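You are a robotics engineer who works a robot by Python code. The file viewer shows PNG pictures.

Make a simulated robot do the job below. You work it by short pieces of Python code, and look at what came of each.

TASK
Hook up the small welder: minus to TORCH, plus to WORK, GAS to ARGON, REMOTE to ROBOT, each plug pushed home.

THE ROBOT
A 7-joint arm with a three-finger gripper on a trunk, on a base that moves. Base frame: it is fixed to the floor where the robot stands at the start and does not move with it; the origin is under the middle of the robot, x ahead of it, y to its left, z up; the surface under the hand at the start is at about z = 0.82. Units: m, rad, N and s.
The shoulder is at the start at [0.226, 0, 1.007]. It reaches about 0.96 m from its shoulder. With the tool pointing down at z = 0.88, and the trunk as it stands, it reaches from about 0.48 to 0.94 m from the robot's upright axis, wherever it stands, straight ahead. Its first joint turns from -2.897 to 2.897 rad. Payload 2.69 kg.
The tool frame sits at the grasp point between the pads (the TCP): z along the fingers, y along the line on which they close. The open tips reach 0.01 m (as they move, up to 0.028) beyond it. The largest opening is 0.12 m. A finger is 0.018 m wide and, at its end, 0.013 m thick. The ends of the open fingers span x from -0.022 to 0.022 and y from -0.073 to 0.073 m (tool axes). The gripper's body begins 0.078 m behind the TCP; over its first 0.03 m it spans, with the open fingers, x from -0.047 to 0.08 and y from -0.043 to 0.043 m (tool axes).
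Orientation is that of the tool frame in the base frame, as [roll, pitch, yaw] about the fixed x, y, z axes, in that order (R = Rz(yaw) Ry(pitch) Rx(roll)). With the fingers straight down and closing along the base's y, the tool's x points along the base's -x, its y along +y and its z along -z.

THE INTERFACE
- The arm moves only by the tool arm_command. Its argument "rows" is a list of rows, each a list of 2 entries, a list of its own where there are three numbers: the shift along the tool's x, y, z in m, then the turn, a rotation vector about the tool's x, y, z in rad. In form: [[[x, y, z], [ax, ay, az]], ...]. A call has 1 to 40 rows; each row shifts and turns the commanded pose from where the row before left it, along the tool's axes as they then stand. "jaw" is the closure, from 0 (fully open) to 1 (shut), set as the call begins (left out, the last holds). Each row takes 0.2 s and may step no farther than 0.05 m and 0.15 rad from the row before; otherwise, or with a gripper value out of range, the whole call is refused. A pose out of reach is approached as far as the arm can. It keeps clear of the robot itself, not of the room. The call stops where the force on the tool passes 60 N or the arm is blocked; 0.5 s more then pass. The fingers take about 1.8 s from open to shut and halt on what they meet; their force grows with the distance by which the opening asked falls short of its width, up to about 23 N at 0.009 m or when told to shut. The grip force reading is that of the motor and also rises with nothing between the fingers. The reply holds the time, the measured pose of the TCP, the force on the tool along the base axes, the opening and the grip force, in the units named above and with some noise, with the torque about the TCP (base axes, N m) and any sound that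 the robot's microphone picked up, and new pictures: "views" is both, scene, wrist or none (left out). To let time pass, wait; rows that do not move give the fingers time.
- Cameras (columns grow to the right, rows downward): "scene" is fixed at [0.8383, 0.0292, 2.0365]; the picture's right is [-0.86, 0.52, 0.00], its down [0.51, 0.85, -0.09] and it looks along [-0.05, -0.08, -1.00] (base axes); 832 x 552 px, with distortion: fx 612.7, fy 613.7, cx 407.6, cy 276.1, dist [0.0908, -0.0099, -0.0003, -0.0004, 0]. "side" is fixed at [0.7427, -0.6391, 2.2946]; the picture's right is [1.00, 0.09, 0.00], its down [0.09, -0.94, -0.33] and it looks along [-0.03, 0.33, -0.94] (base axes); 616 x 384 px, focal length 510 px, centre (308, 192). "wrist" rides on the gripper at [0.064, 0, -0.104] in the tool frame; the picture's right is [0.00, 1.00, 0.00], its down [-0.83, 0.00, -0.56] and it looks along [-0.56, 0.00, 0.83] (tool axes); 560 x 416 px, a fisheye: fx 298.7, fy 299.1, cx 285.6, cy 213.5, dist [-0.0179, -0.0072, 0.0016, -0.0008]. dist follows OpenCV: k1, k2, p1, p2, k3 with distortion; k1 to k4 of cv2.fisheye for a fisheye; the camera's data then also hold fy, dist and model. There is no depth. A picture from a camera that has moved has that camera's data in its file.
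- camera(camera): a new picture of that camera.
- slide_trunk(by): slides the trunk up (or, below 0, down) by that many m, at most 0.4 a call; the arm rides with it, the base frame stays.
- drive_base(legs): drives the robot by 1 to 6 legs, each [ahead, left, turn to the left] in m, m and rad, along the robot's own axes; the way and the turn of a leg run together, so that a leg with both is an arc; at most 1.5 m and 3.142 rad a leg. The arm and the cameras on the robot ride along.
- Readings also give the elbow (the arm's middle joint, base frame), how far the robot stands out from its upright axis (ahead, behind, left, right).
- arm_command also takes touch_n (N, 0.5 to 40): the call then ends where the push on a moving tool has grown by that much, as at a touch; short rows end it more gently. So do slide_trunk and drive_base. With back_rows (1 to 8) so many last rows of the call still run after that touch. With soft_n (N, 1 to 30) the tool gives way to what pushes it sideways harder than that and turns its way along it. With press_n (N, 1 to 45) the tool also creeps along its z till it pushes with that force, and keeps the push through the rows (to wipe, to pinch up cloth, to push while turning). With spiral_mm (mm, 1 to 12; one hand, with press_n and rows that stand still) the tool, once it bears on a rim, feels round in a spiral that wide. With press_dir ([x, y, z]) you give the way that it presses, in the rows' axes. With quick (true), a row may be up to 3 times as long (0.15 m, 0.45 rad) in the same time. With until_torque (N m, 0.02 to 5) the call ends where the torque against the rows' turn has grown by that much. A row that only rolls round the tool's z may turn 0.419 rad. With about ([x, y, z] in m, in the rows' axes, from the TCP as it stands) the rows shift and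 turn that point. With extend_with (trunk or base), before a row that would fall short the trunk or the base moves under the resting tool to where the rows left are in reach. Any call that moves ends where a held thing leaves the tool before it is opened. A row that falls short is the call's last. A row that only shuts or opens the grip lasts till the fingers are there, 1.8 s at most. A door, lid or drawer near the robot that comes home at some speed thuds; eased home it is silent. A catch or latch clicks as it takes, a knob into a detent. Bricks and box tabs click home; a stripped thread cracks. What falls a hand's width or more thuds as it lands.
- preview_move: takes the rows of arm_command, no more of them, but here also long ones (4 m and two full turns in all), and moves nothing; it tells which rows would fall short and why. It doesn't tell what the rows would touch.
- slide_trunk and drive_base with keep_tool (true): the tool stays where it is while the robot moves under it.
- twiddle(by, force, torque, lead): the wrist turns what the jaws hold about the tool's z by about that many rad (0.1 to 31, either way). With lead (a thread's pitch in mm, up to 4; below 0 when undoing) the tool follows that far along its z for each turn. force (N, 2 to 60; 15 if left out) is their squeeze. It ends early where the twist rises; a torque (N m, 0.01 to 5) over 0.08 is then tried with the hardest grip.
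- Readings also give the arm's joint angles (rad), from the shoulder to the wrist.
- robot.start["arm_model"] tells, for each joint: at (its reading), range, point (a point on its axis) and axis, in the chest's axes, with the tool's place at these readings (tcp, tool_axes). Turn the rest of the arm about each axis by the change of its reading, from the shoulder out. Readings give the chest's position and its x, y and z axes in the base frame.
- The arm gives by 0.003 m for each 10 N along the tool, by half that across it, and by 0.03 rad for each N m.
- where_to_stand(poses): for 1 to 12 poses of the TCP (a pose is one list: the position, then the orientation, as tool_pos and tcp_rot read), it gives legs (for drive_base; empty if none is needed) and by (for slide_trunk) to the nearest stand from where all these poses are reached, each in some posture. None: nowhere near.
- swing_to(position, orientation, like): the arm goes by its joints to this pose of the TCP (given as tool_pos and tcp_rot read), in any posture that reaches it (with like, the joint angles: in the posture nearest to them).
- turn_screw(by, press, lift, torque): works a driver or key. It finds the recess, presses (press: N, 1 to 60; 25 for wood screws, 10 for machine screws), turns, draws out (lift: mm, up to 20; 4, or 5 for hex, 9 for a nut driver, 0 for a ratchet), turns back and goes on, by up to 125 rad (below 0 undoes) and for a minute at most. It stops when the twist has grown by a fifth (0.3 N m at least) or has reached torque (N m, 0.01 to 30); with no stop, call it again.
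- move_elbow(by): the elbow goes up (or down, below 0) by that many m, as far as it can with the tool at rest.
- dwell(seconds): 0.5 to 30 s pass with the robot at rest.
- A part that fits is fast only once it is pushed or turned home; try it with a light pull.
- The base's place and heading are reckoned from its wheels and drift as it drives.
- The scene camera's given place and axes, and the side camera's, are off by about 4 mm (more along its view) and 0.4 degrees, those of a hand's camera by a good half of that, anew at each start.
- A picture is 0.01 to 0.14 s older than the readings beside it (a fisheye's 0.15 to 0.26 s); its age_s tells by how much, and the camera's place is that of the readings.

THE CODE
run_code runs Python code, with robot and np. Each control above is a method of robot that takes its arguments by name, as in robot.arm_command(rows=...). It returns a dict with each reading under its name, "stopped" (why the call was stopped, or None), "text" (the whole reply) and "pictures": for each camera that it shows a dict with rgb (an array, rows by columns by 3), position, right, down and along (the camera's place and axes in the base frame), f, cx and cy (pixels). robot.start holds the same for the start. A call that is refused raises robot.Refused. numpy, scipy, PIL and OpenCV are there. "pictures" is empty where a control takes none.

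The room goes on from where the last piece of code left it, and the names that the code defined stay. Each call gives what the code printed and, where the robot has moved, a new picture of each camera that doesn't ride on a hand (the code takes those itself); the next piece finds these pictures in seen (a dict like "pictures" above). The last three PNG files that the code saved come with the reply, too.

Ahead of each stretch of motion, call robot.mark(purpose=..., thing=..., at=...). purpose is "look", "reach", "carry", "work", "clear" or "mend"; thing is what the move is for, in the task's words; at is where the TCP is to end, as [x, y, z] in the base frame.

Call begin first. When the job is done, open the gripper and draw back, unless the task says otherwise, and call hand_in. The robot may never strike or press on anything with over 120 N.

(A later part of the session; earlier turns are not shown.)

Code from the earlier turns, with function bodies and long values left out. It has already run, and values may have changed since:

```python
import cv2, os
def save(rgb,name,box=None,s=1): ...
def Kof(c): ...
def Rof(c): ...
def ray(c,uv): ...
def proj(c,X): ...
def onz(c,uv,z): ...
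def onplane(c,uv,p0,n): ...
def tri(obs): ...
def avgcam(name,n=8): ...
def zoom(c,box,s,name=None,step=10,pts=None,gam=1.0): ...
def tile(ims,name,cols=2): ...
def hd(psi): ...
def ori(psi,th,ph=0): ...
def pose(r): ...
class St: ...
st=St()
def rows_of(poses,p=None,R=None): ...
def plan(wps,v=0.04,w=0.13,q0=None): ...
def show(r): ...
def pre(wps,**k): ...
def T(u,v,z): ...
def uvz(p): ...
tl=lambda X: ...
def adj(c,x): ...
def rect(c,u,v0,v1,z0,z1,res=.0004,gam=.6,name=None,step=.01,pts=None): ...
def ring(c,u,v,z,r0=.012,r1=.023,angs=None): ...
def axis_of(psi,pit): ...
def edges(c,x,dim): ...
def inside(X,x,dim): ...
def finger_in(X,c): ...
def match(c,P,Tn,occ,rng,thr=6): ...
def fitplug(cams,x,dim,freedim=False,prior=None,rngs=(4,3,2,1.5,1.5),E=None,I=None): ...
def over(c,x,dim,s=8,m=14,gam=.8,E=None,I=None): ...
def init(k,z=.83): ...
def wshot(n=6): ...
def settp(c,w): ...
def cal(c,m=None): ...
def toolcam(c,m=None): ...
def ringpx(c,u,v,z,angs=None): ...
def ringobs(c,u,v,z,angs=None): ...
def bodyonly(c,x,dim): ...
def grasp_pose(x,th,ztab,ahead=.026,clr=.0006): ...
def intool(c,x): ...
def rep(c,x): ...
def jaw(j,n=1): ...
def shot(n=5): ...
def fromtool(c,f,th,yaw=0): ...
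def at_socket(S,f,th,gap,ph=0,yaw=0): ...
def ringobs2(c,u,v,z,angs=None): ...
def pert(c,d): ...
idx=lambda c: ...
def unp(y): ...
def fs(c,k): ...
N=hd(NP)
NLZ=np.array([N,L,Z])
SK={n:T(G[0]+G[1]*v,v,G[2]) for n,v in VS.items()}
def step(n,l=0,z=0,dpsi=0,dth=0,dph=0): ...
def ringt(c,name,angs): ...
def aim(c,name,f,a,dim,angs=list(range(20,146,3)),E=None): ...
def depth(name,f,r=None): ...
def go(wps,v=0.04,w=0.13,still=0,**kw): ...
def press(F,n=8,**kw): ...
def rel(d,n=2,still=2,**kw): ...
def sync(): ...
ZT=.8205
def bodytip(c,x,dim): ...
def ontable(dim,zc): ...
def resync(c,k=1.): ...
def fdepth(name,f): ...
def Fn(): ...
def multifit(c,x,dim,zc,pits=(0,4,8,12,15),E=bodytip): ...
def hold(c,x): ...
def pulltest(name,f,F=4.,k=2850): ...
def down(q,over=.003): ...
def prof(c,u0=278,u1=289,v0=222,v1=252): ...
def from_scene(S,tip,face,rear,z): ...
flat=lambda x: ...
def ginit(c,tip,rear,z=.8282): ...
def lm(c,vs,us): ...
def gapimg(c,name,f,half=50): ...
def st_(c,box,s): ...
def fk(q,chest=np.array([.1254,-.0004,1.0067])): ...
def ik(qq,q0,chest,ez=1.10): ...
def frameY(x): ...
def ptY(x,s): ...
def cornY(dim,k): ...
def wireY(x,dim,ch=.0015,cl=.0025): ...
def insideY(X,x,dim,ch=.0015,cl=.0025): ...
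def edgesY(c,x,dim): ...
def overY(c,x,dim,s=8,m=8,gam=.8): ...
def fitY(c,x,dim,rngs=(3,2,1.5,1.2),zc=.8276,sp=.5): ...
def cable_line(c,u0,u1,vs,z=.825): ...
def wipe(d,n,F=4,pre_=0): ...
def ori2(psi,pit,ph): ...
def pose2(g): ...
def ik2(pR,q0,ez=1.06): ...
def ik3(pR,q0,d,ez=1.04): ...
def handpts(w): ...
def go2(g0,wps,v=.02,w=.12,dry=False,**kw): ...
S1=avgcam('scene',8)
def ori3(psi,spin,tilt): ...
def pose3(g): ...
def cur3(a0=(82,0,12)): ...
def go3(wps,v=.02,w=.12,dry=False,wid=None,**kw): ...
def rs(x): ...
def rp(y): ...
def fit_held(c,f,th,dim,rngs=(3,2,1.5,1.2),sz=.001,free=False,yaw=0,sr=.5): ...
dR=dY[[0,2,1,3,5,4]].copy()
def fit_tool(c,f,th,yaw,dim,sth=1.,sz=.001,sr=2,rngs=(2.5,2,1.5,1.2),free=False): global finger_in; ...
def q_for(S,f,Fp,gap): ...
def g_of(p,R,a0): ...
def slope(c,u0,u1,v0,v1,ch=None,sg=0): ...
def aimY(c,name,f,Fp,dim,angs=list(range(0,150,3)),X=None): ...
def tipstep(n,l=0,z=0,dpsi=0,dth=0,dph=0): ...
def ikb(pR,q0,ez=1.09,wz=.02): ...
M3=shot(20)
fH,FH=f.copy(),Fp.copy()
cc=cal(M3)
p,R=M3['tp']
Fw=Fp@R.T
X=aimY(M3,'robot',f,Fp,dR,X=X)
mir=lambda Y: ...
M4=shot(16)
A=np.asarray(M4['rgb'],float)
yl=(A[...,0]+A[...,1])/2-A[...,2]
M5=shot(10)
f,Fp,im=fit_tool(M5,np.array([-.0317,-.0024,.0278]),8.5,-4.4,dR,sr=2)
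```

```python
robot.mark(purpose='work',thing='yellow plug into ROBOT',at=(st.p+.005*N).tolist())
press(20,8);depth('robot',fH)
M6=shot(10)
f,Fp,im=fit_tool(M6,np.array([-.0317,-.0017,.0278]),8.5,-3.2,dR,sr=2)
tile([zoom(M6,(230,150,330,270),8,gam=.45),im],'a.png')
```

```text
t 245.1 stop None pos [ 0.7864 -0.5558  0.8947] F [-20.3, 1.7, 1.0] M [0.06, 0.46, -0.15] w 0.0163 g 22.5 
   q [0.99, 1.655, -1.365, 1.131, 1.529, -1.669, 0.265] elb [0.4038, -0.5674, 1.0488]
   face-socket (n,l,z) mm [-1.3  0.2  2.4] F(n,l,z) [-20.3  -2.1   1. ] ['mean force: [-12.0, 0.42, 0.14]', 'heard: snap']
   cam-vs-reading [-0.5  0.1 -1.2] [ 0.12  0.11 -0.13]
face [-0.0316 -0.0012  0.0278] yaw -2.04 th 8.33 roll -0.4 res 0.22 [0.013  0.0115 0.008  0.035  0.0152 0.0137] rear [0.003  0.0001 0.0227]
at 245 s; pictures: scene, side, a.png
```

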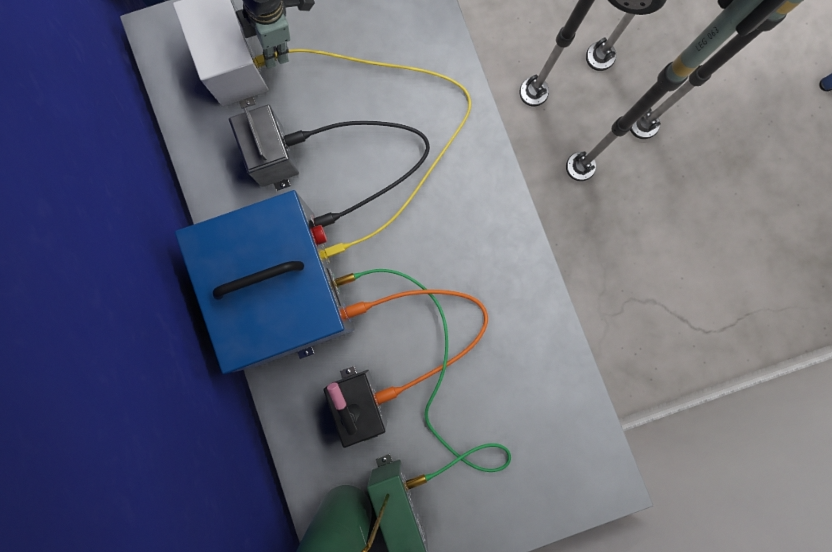

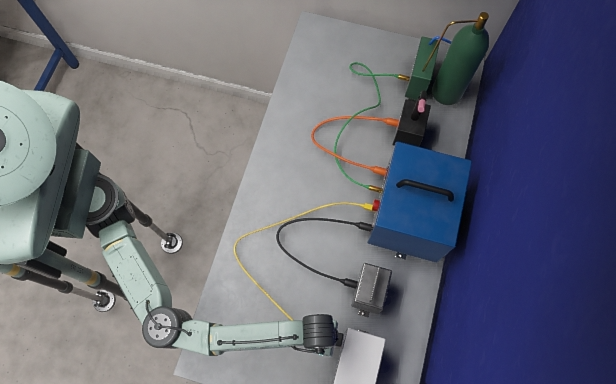

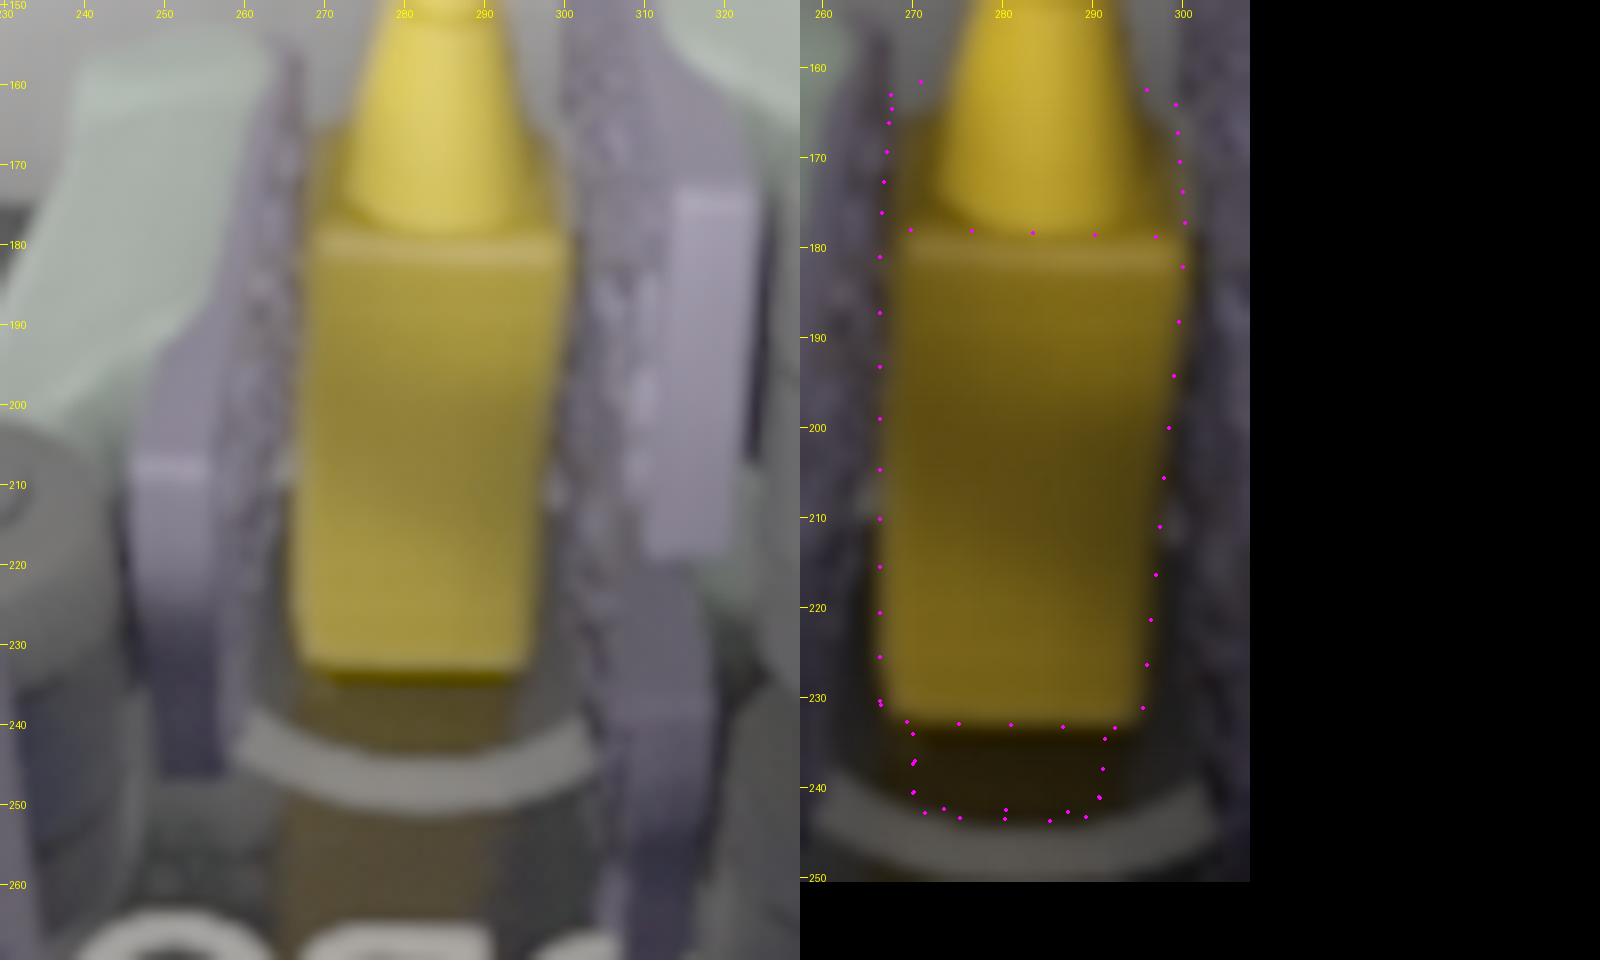

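```python
robot.mark(purpose='work',thing='yellow plug in ROBOT',at=st.p.tolist())
pulltest('robot',fH,4,2800)
M7=shot(8)
tile([zoom(M6,(230,150,330,270),8,gam=.45),zoom(M7,(230,150,330,270),8,gam=.45)],'a.png')
```

```text
t 246.3 stop None pos [ 0.786  -0.5554  0.8934] F [4.3, -3.3, -0.4] M [-0.14, 0.0, -0.19] w 0.0163 g 23.4 
   q [1.012, 1.648, -1.356, 1.175, 1.518, -1.653, 0.283] elb [0.3979, -0.575, 1.0472]
   face-socket (n,l,z) mm [-1.2  0.6  1.9] F(n,l,z) [ 4.8 -2.4 -0.4] ['mean force: [3.67, -4.0, -0.69]']
   cam-vs-reading [-1.3  1.1  0.5] [0.01 0.08 0.17]
at 246 s; pictures: scene, side, a.png
```

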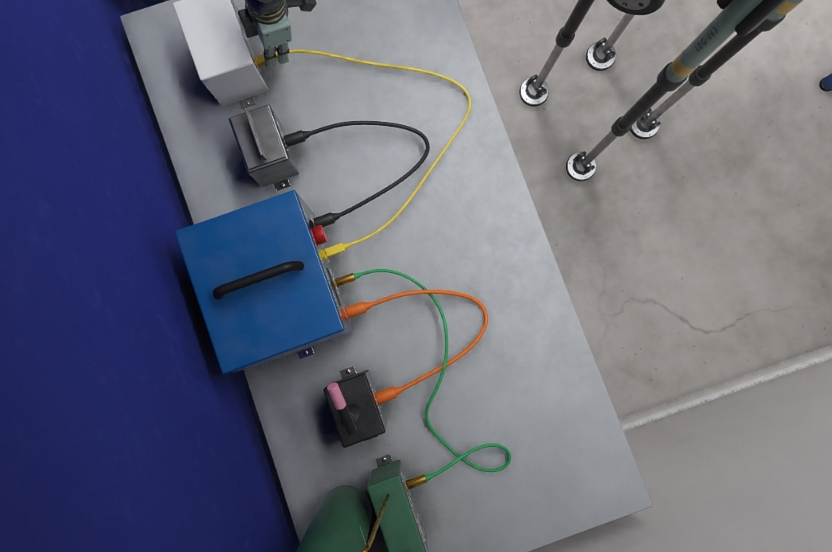

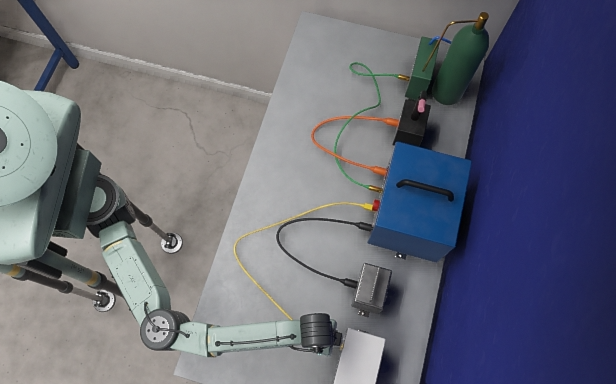

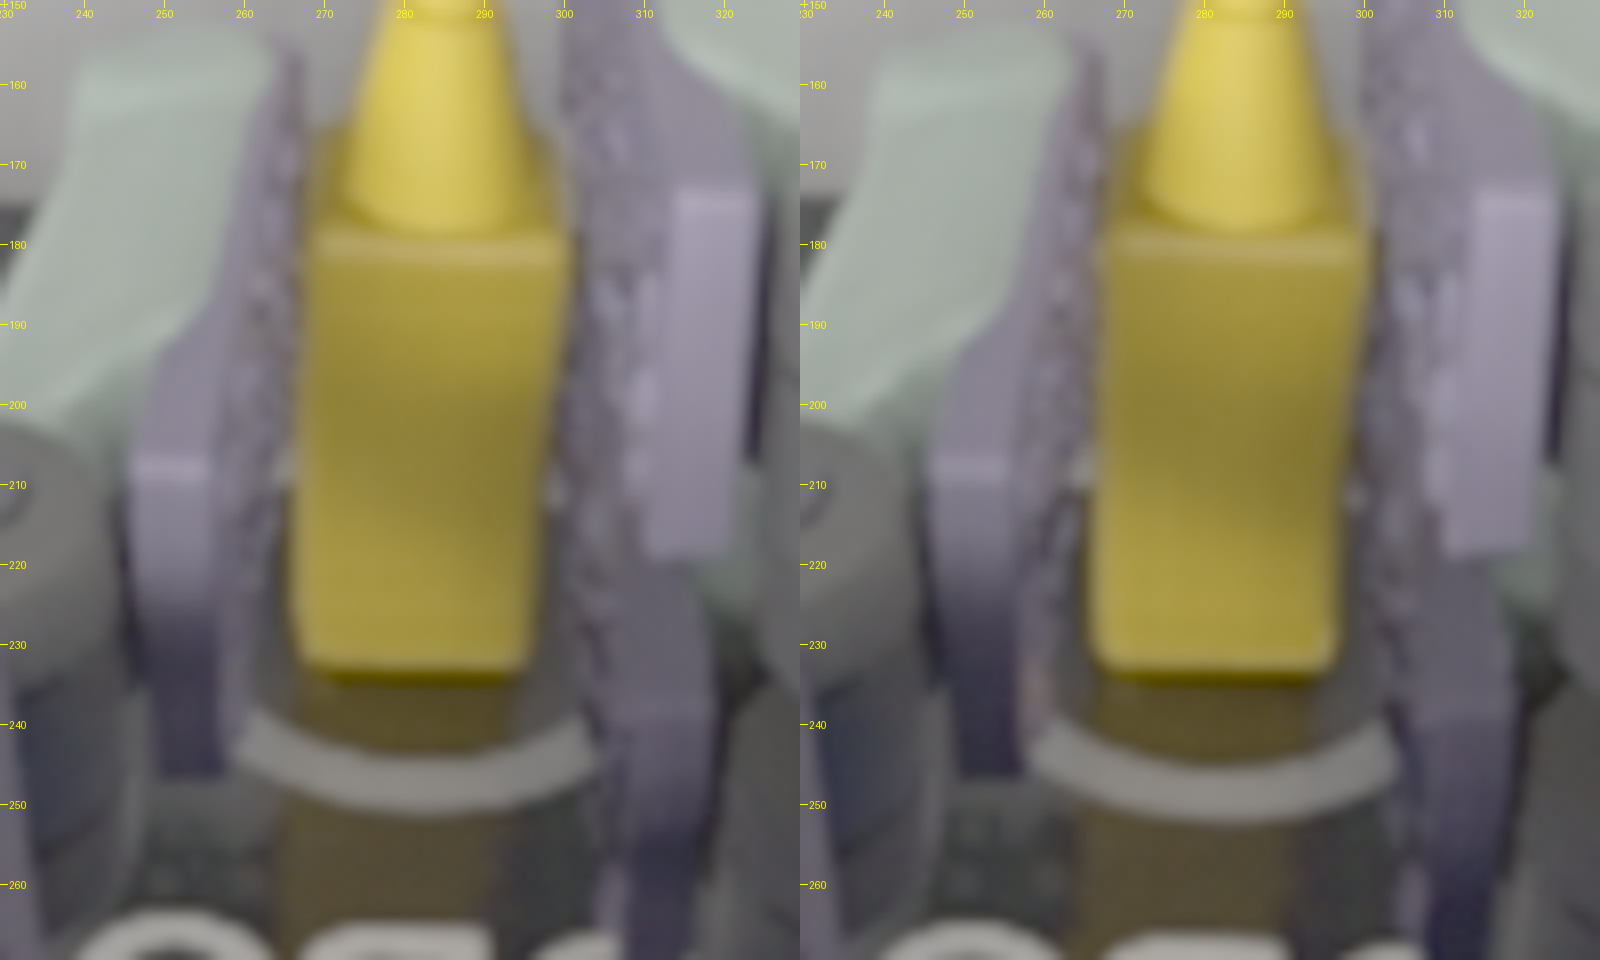

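```python
sync()
qe=np.r_[.640,-.490,1.02,5,16,0]
robot.mark(purpose='clear',thing='yellow plug in ROBOT',at=qe[:3].tolist())
jaw(.72)
M8=shot(8)
go([step(-.012,0,.03),qe],v=.03,jaw=0,still=1)
M9=shot(10);S2=avgcam('scene',16);D2=avgcam('side',16)
tile([zoom(M8,(230,150,330,270),6,gam=.45),zoom(M9,(40,60,560,380),1.7,step=40,gam=.7)],'a.png')
zoom(S2,(180,20,530,540),3.2,'b.png',step=40,gam=.8)
zoom(D2,(220,40,460,384),4.5,'c.png',step=40,gam=.8)
```

```text
t 247.5 stop None pos [ 0.786  -0.5554  0.8934] F [-1.0, 0.6, -0.8] M [0.0, -0.01, -0.01] w 0.0329 g 0.1 
   q [1.012, 1.648, -1.356, 1.173, 1.517, -1.653, 0.284] elb [0.3971, -0.5722, 1.046]
   cam-vs-reading [-1.2  1.1  0.5] [0.07 0.12 0.17]
t 249.8 stop None pos [ 0.6377 -0.4884  1.0203] F [0.9, 0.3, -0.6] M [0.02, -0.01, 0.02] w 0.12 g 0.1 
   q [1.393, 1.765, -1.1, 1.805, 1.766, -1.714, 0.4] elb [0.2724, -0.6306, 1.0935]
   err mm [-2.3  1.6  0.3] deg [-0.34 -0.25  0.03]
   cam-vs-reading [-0.8 -0.4  0.6] [-0.02  0.05  0.08]
at 250 s; pictures: scene, side, a.png, b.png, c.png
```

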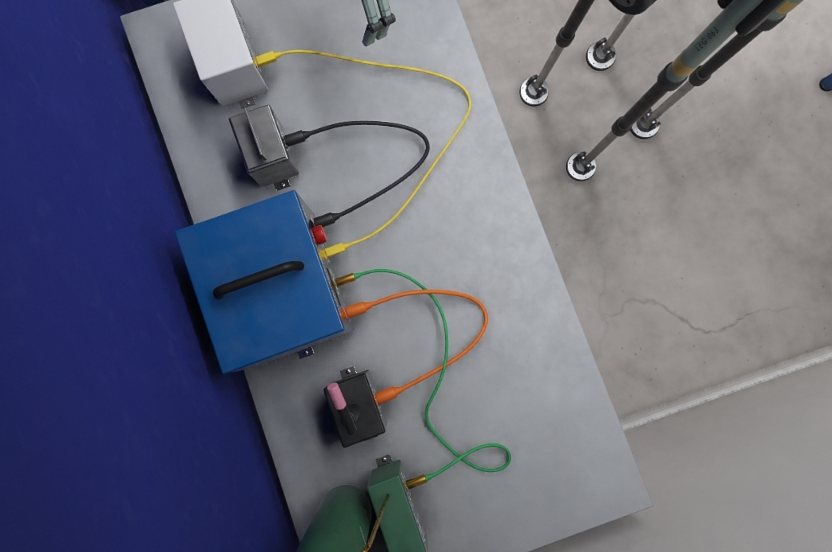

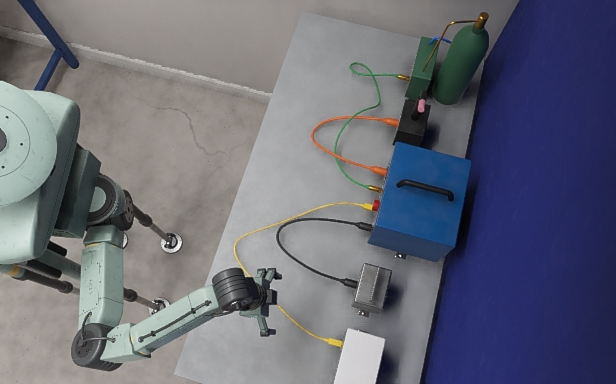

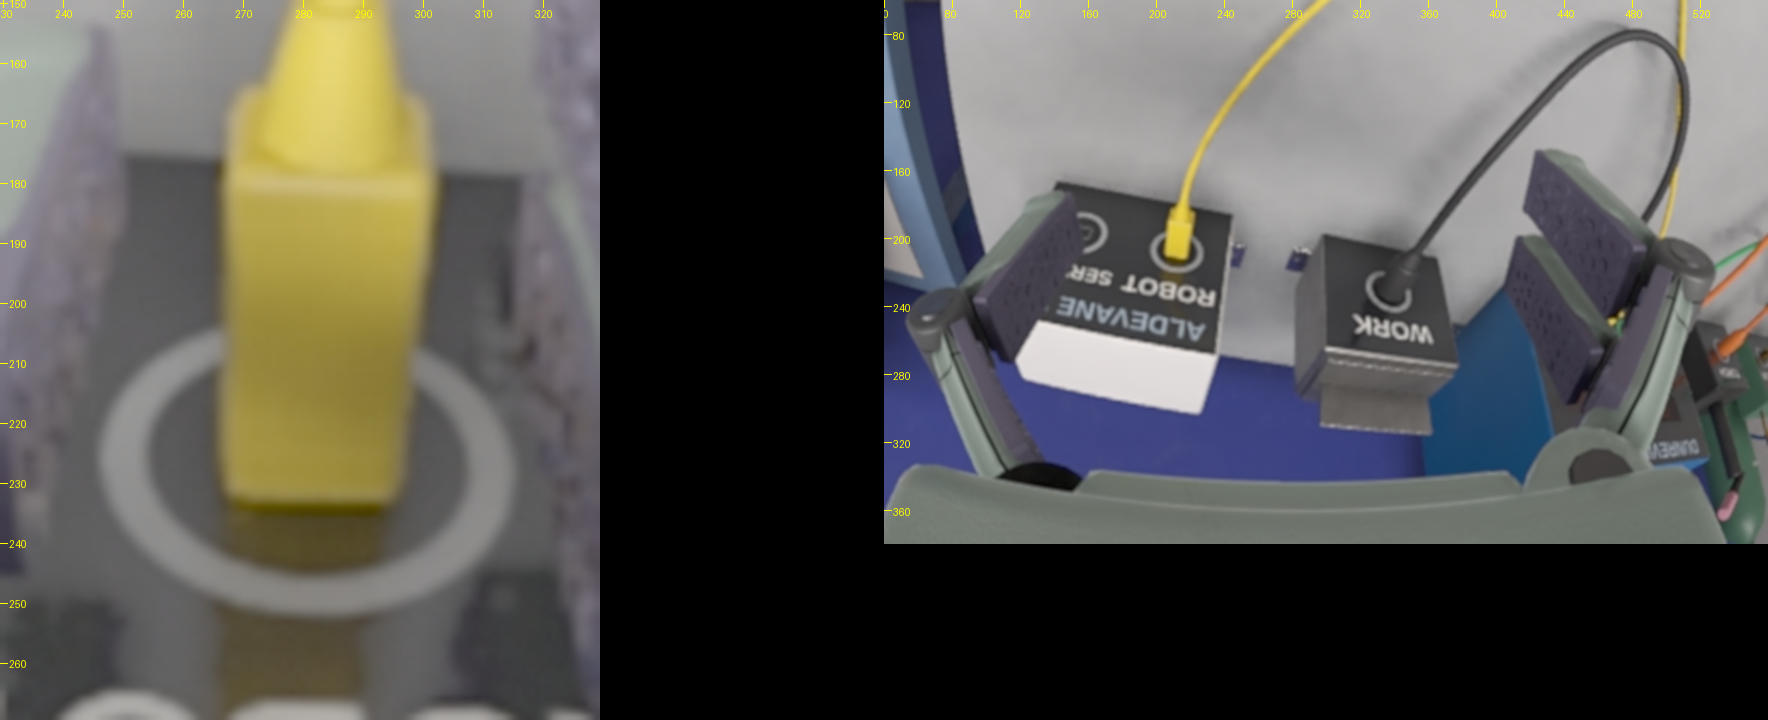

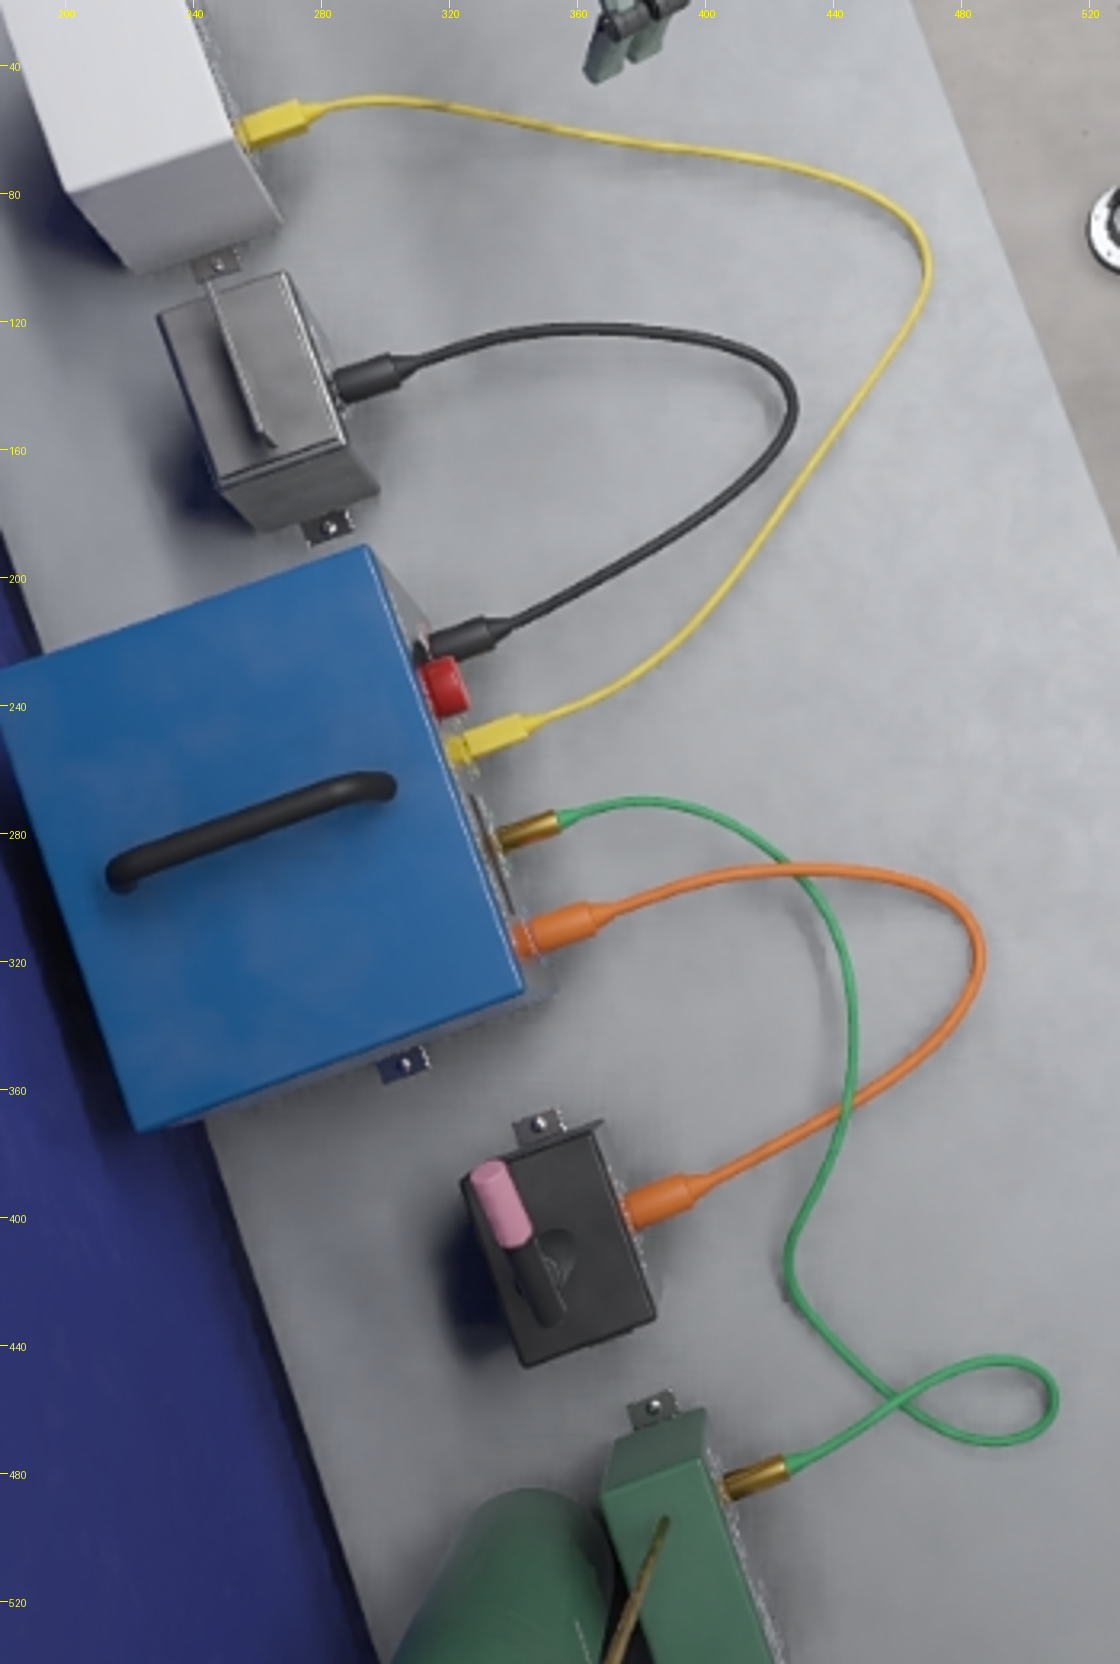

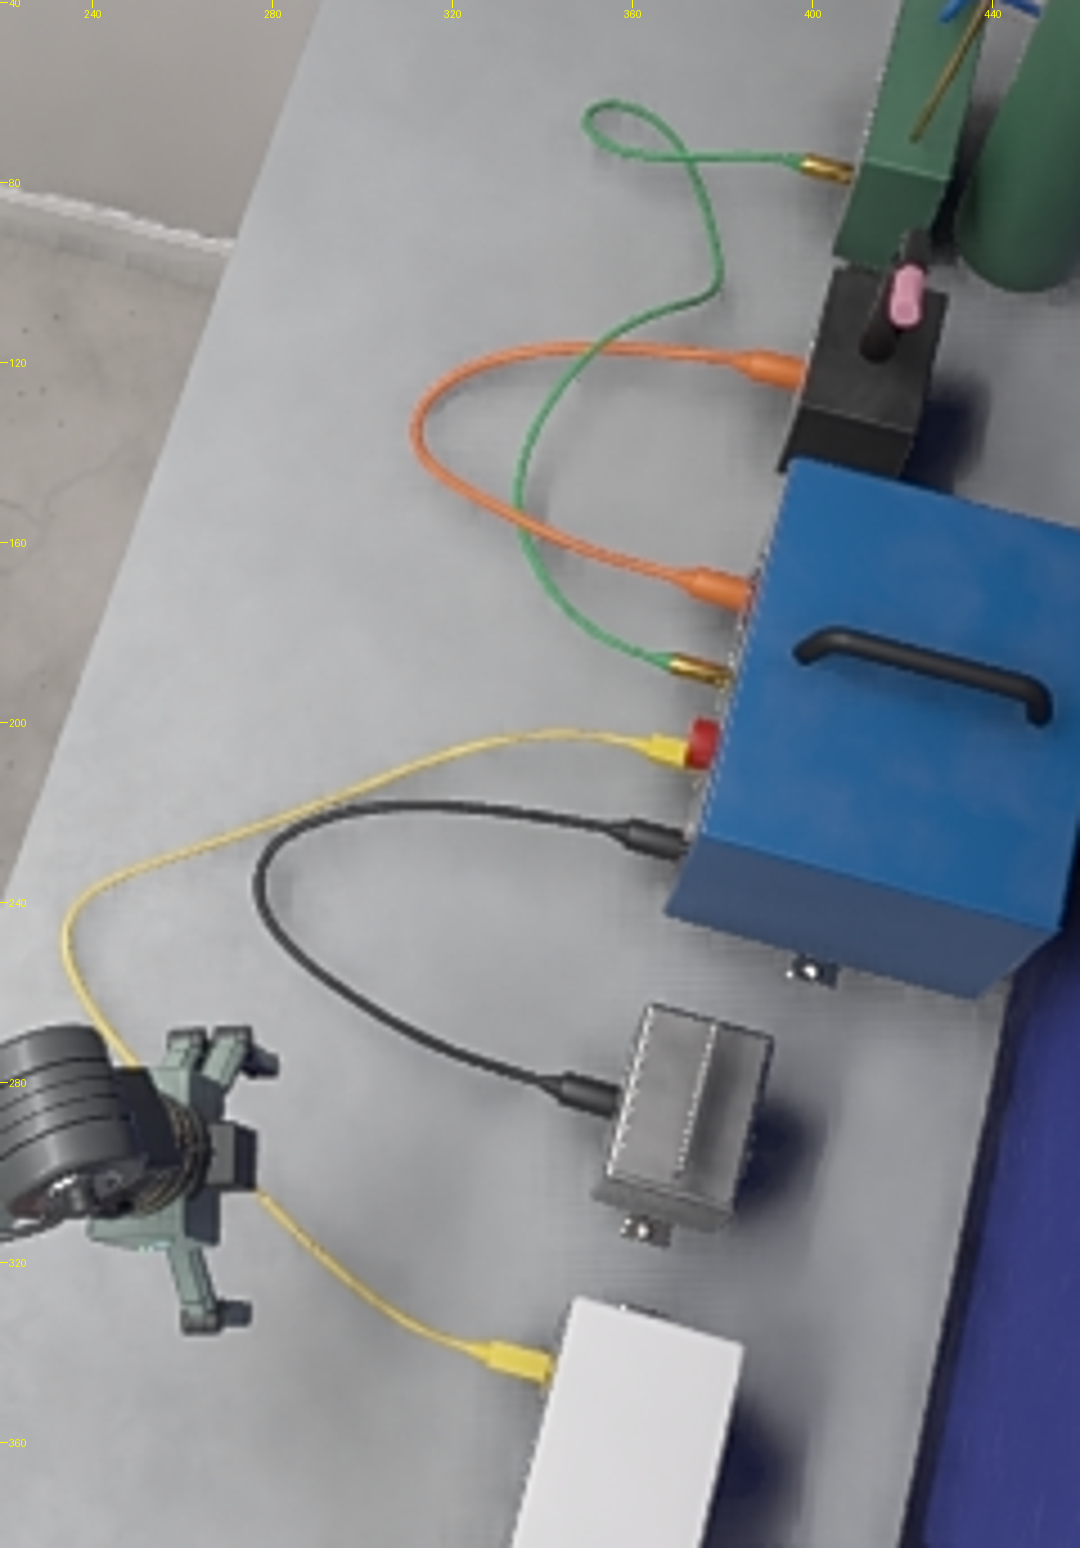

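```python
a_=np.asarray(S1['rgb'],np.float32)[...,2];b_=np.asarray(S2['rgb'],np.float32)[...,2]
for nm,(u,v) in dict(work=(300,136),plus=(330,217),gas=(350,277),minus=(361,308),torch=(392,394),argon=(422,480)).items():
    w_=np.array([[1,0,3],[0,1,3]],np.float32)
    cc_,w_=cv2.findTransformECC(a_[v-8:v+9,u-8:u+11].copy(),b_[v-11:v+12,u-11:u+14].copy(),w_,cv2.MOTION_TRANSLATION,(3,100,1e-5),None,3);print(nm,((w_[:,2]-3)*1.9).round(2),'mm',round(cc_,3))
tile([zoom(S2,(u-22,v-14,u+22,v+14),9,gam=.8) for u,v in[(262,59),(295,138),(324,220),(334,250),(345,280),(354,311),(386,396),(415,482)]],'a.png',4)
```

```text
work [0.2  0.03] mm 0.998
plus [ 0.02 -0.16] mm 0.997
gas [-0.1  -0.03] mm 0.999
minus [-0.04 -0.03] mm 0.999
torch [-0.61  0.44] mm 0.996
argon [0.04 0.01] mm 1.0
at 250 s; pictures: a.png
```

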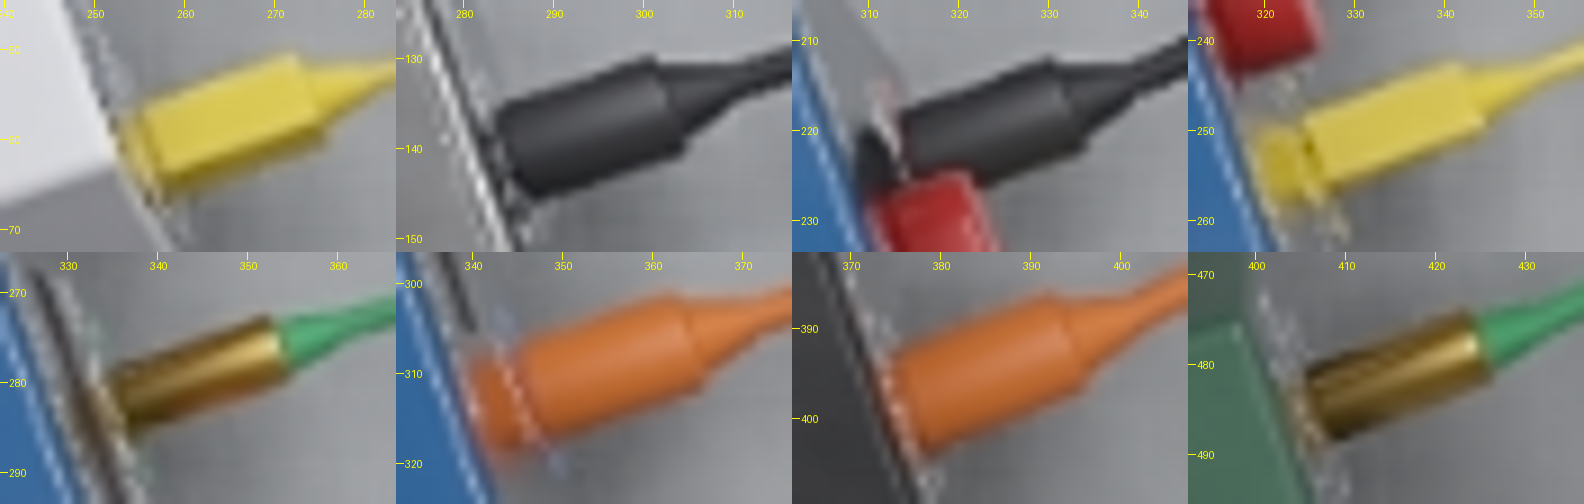

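Request:
hand_in()

```text
Handed in.
```

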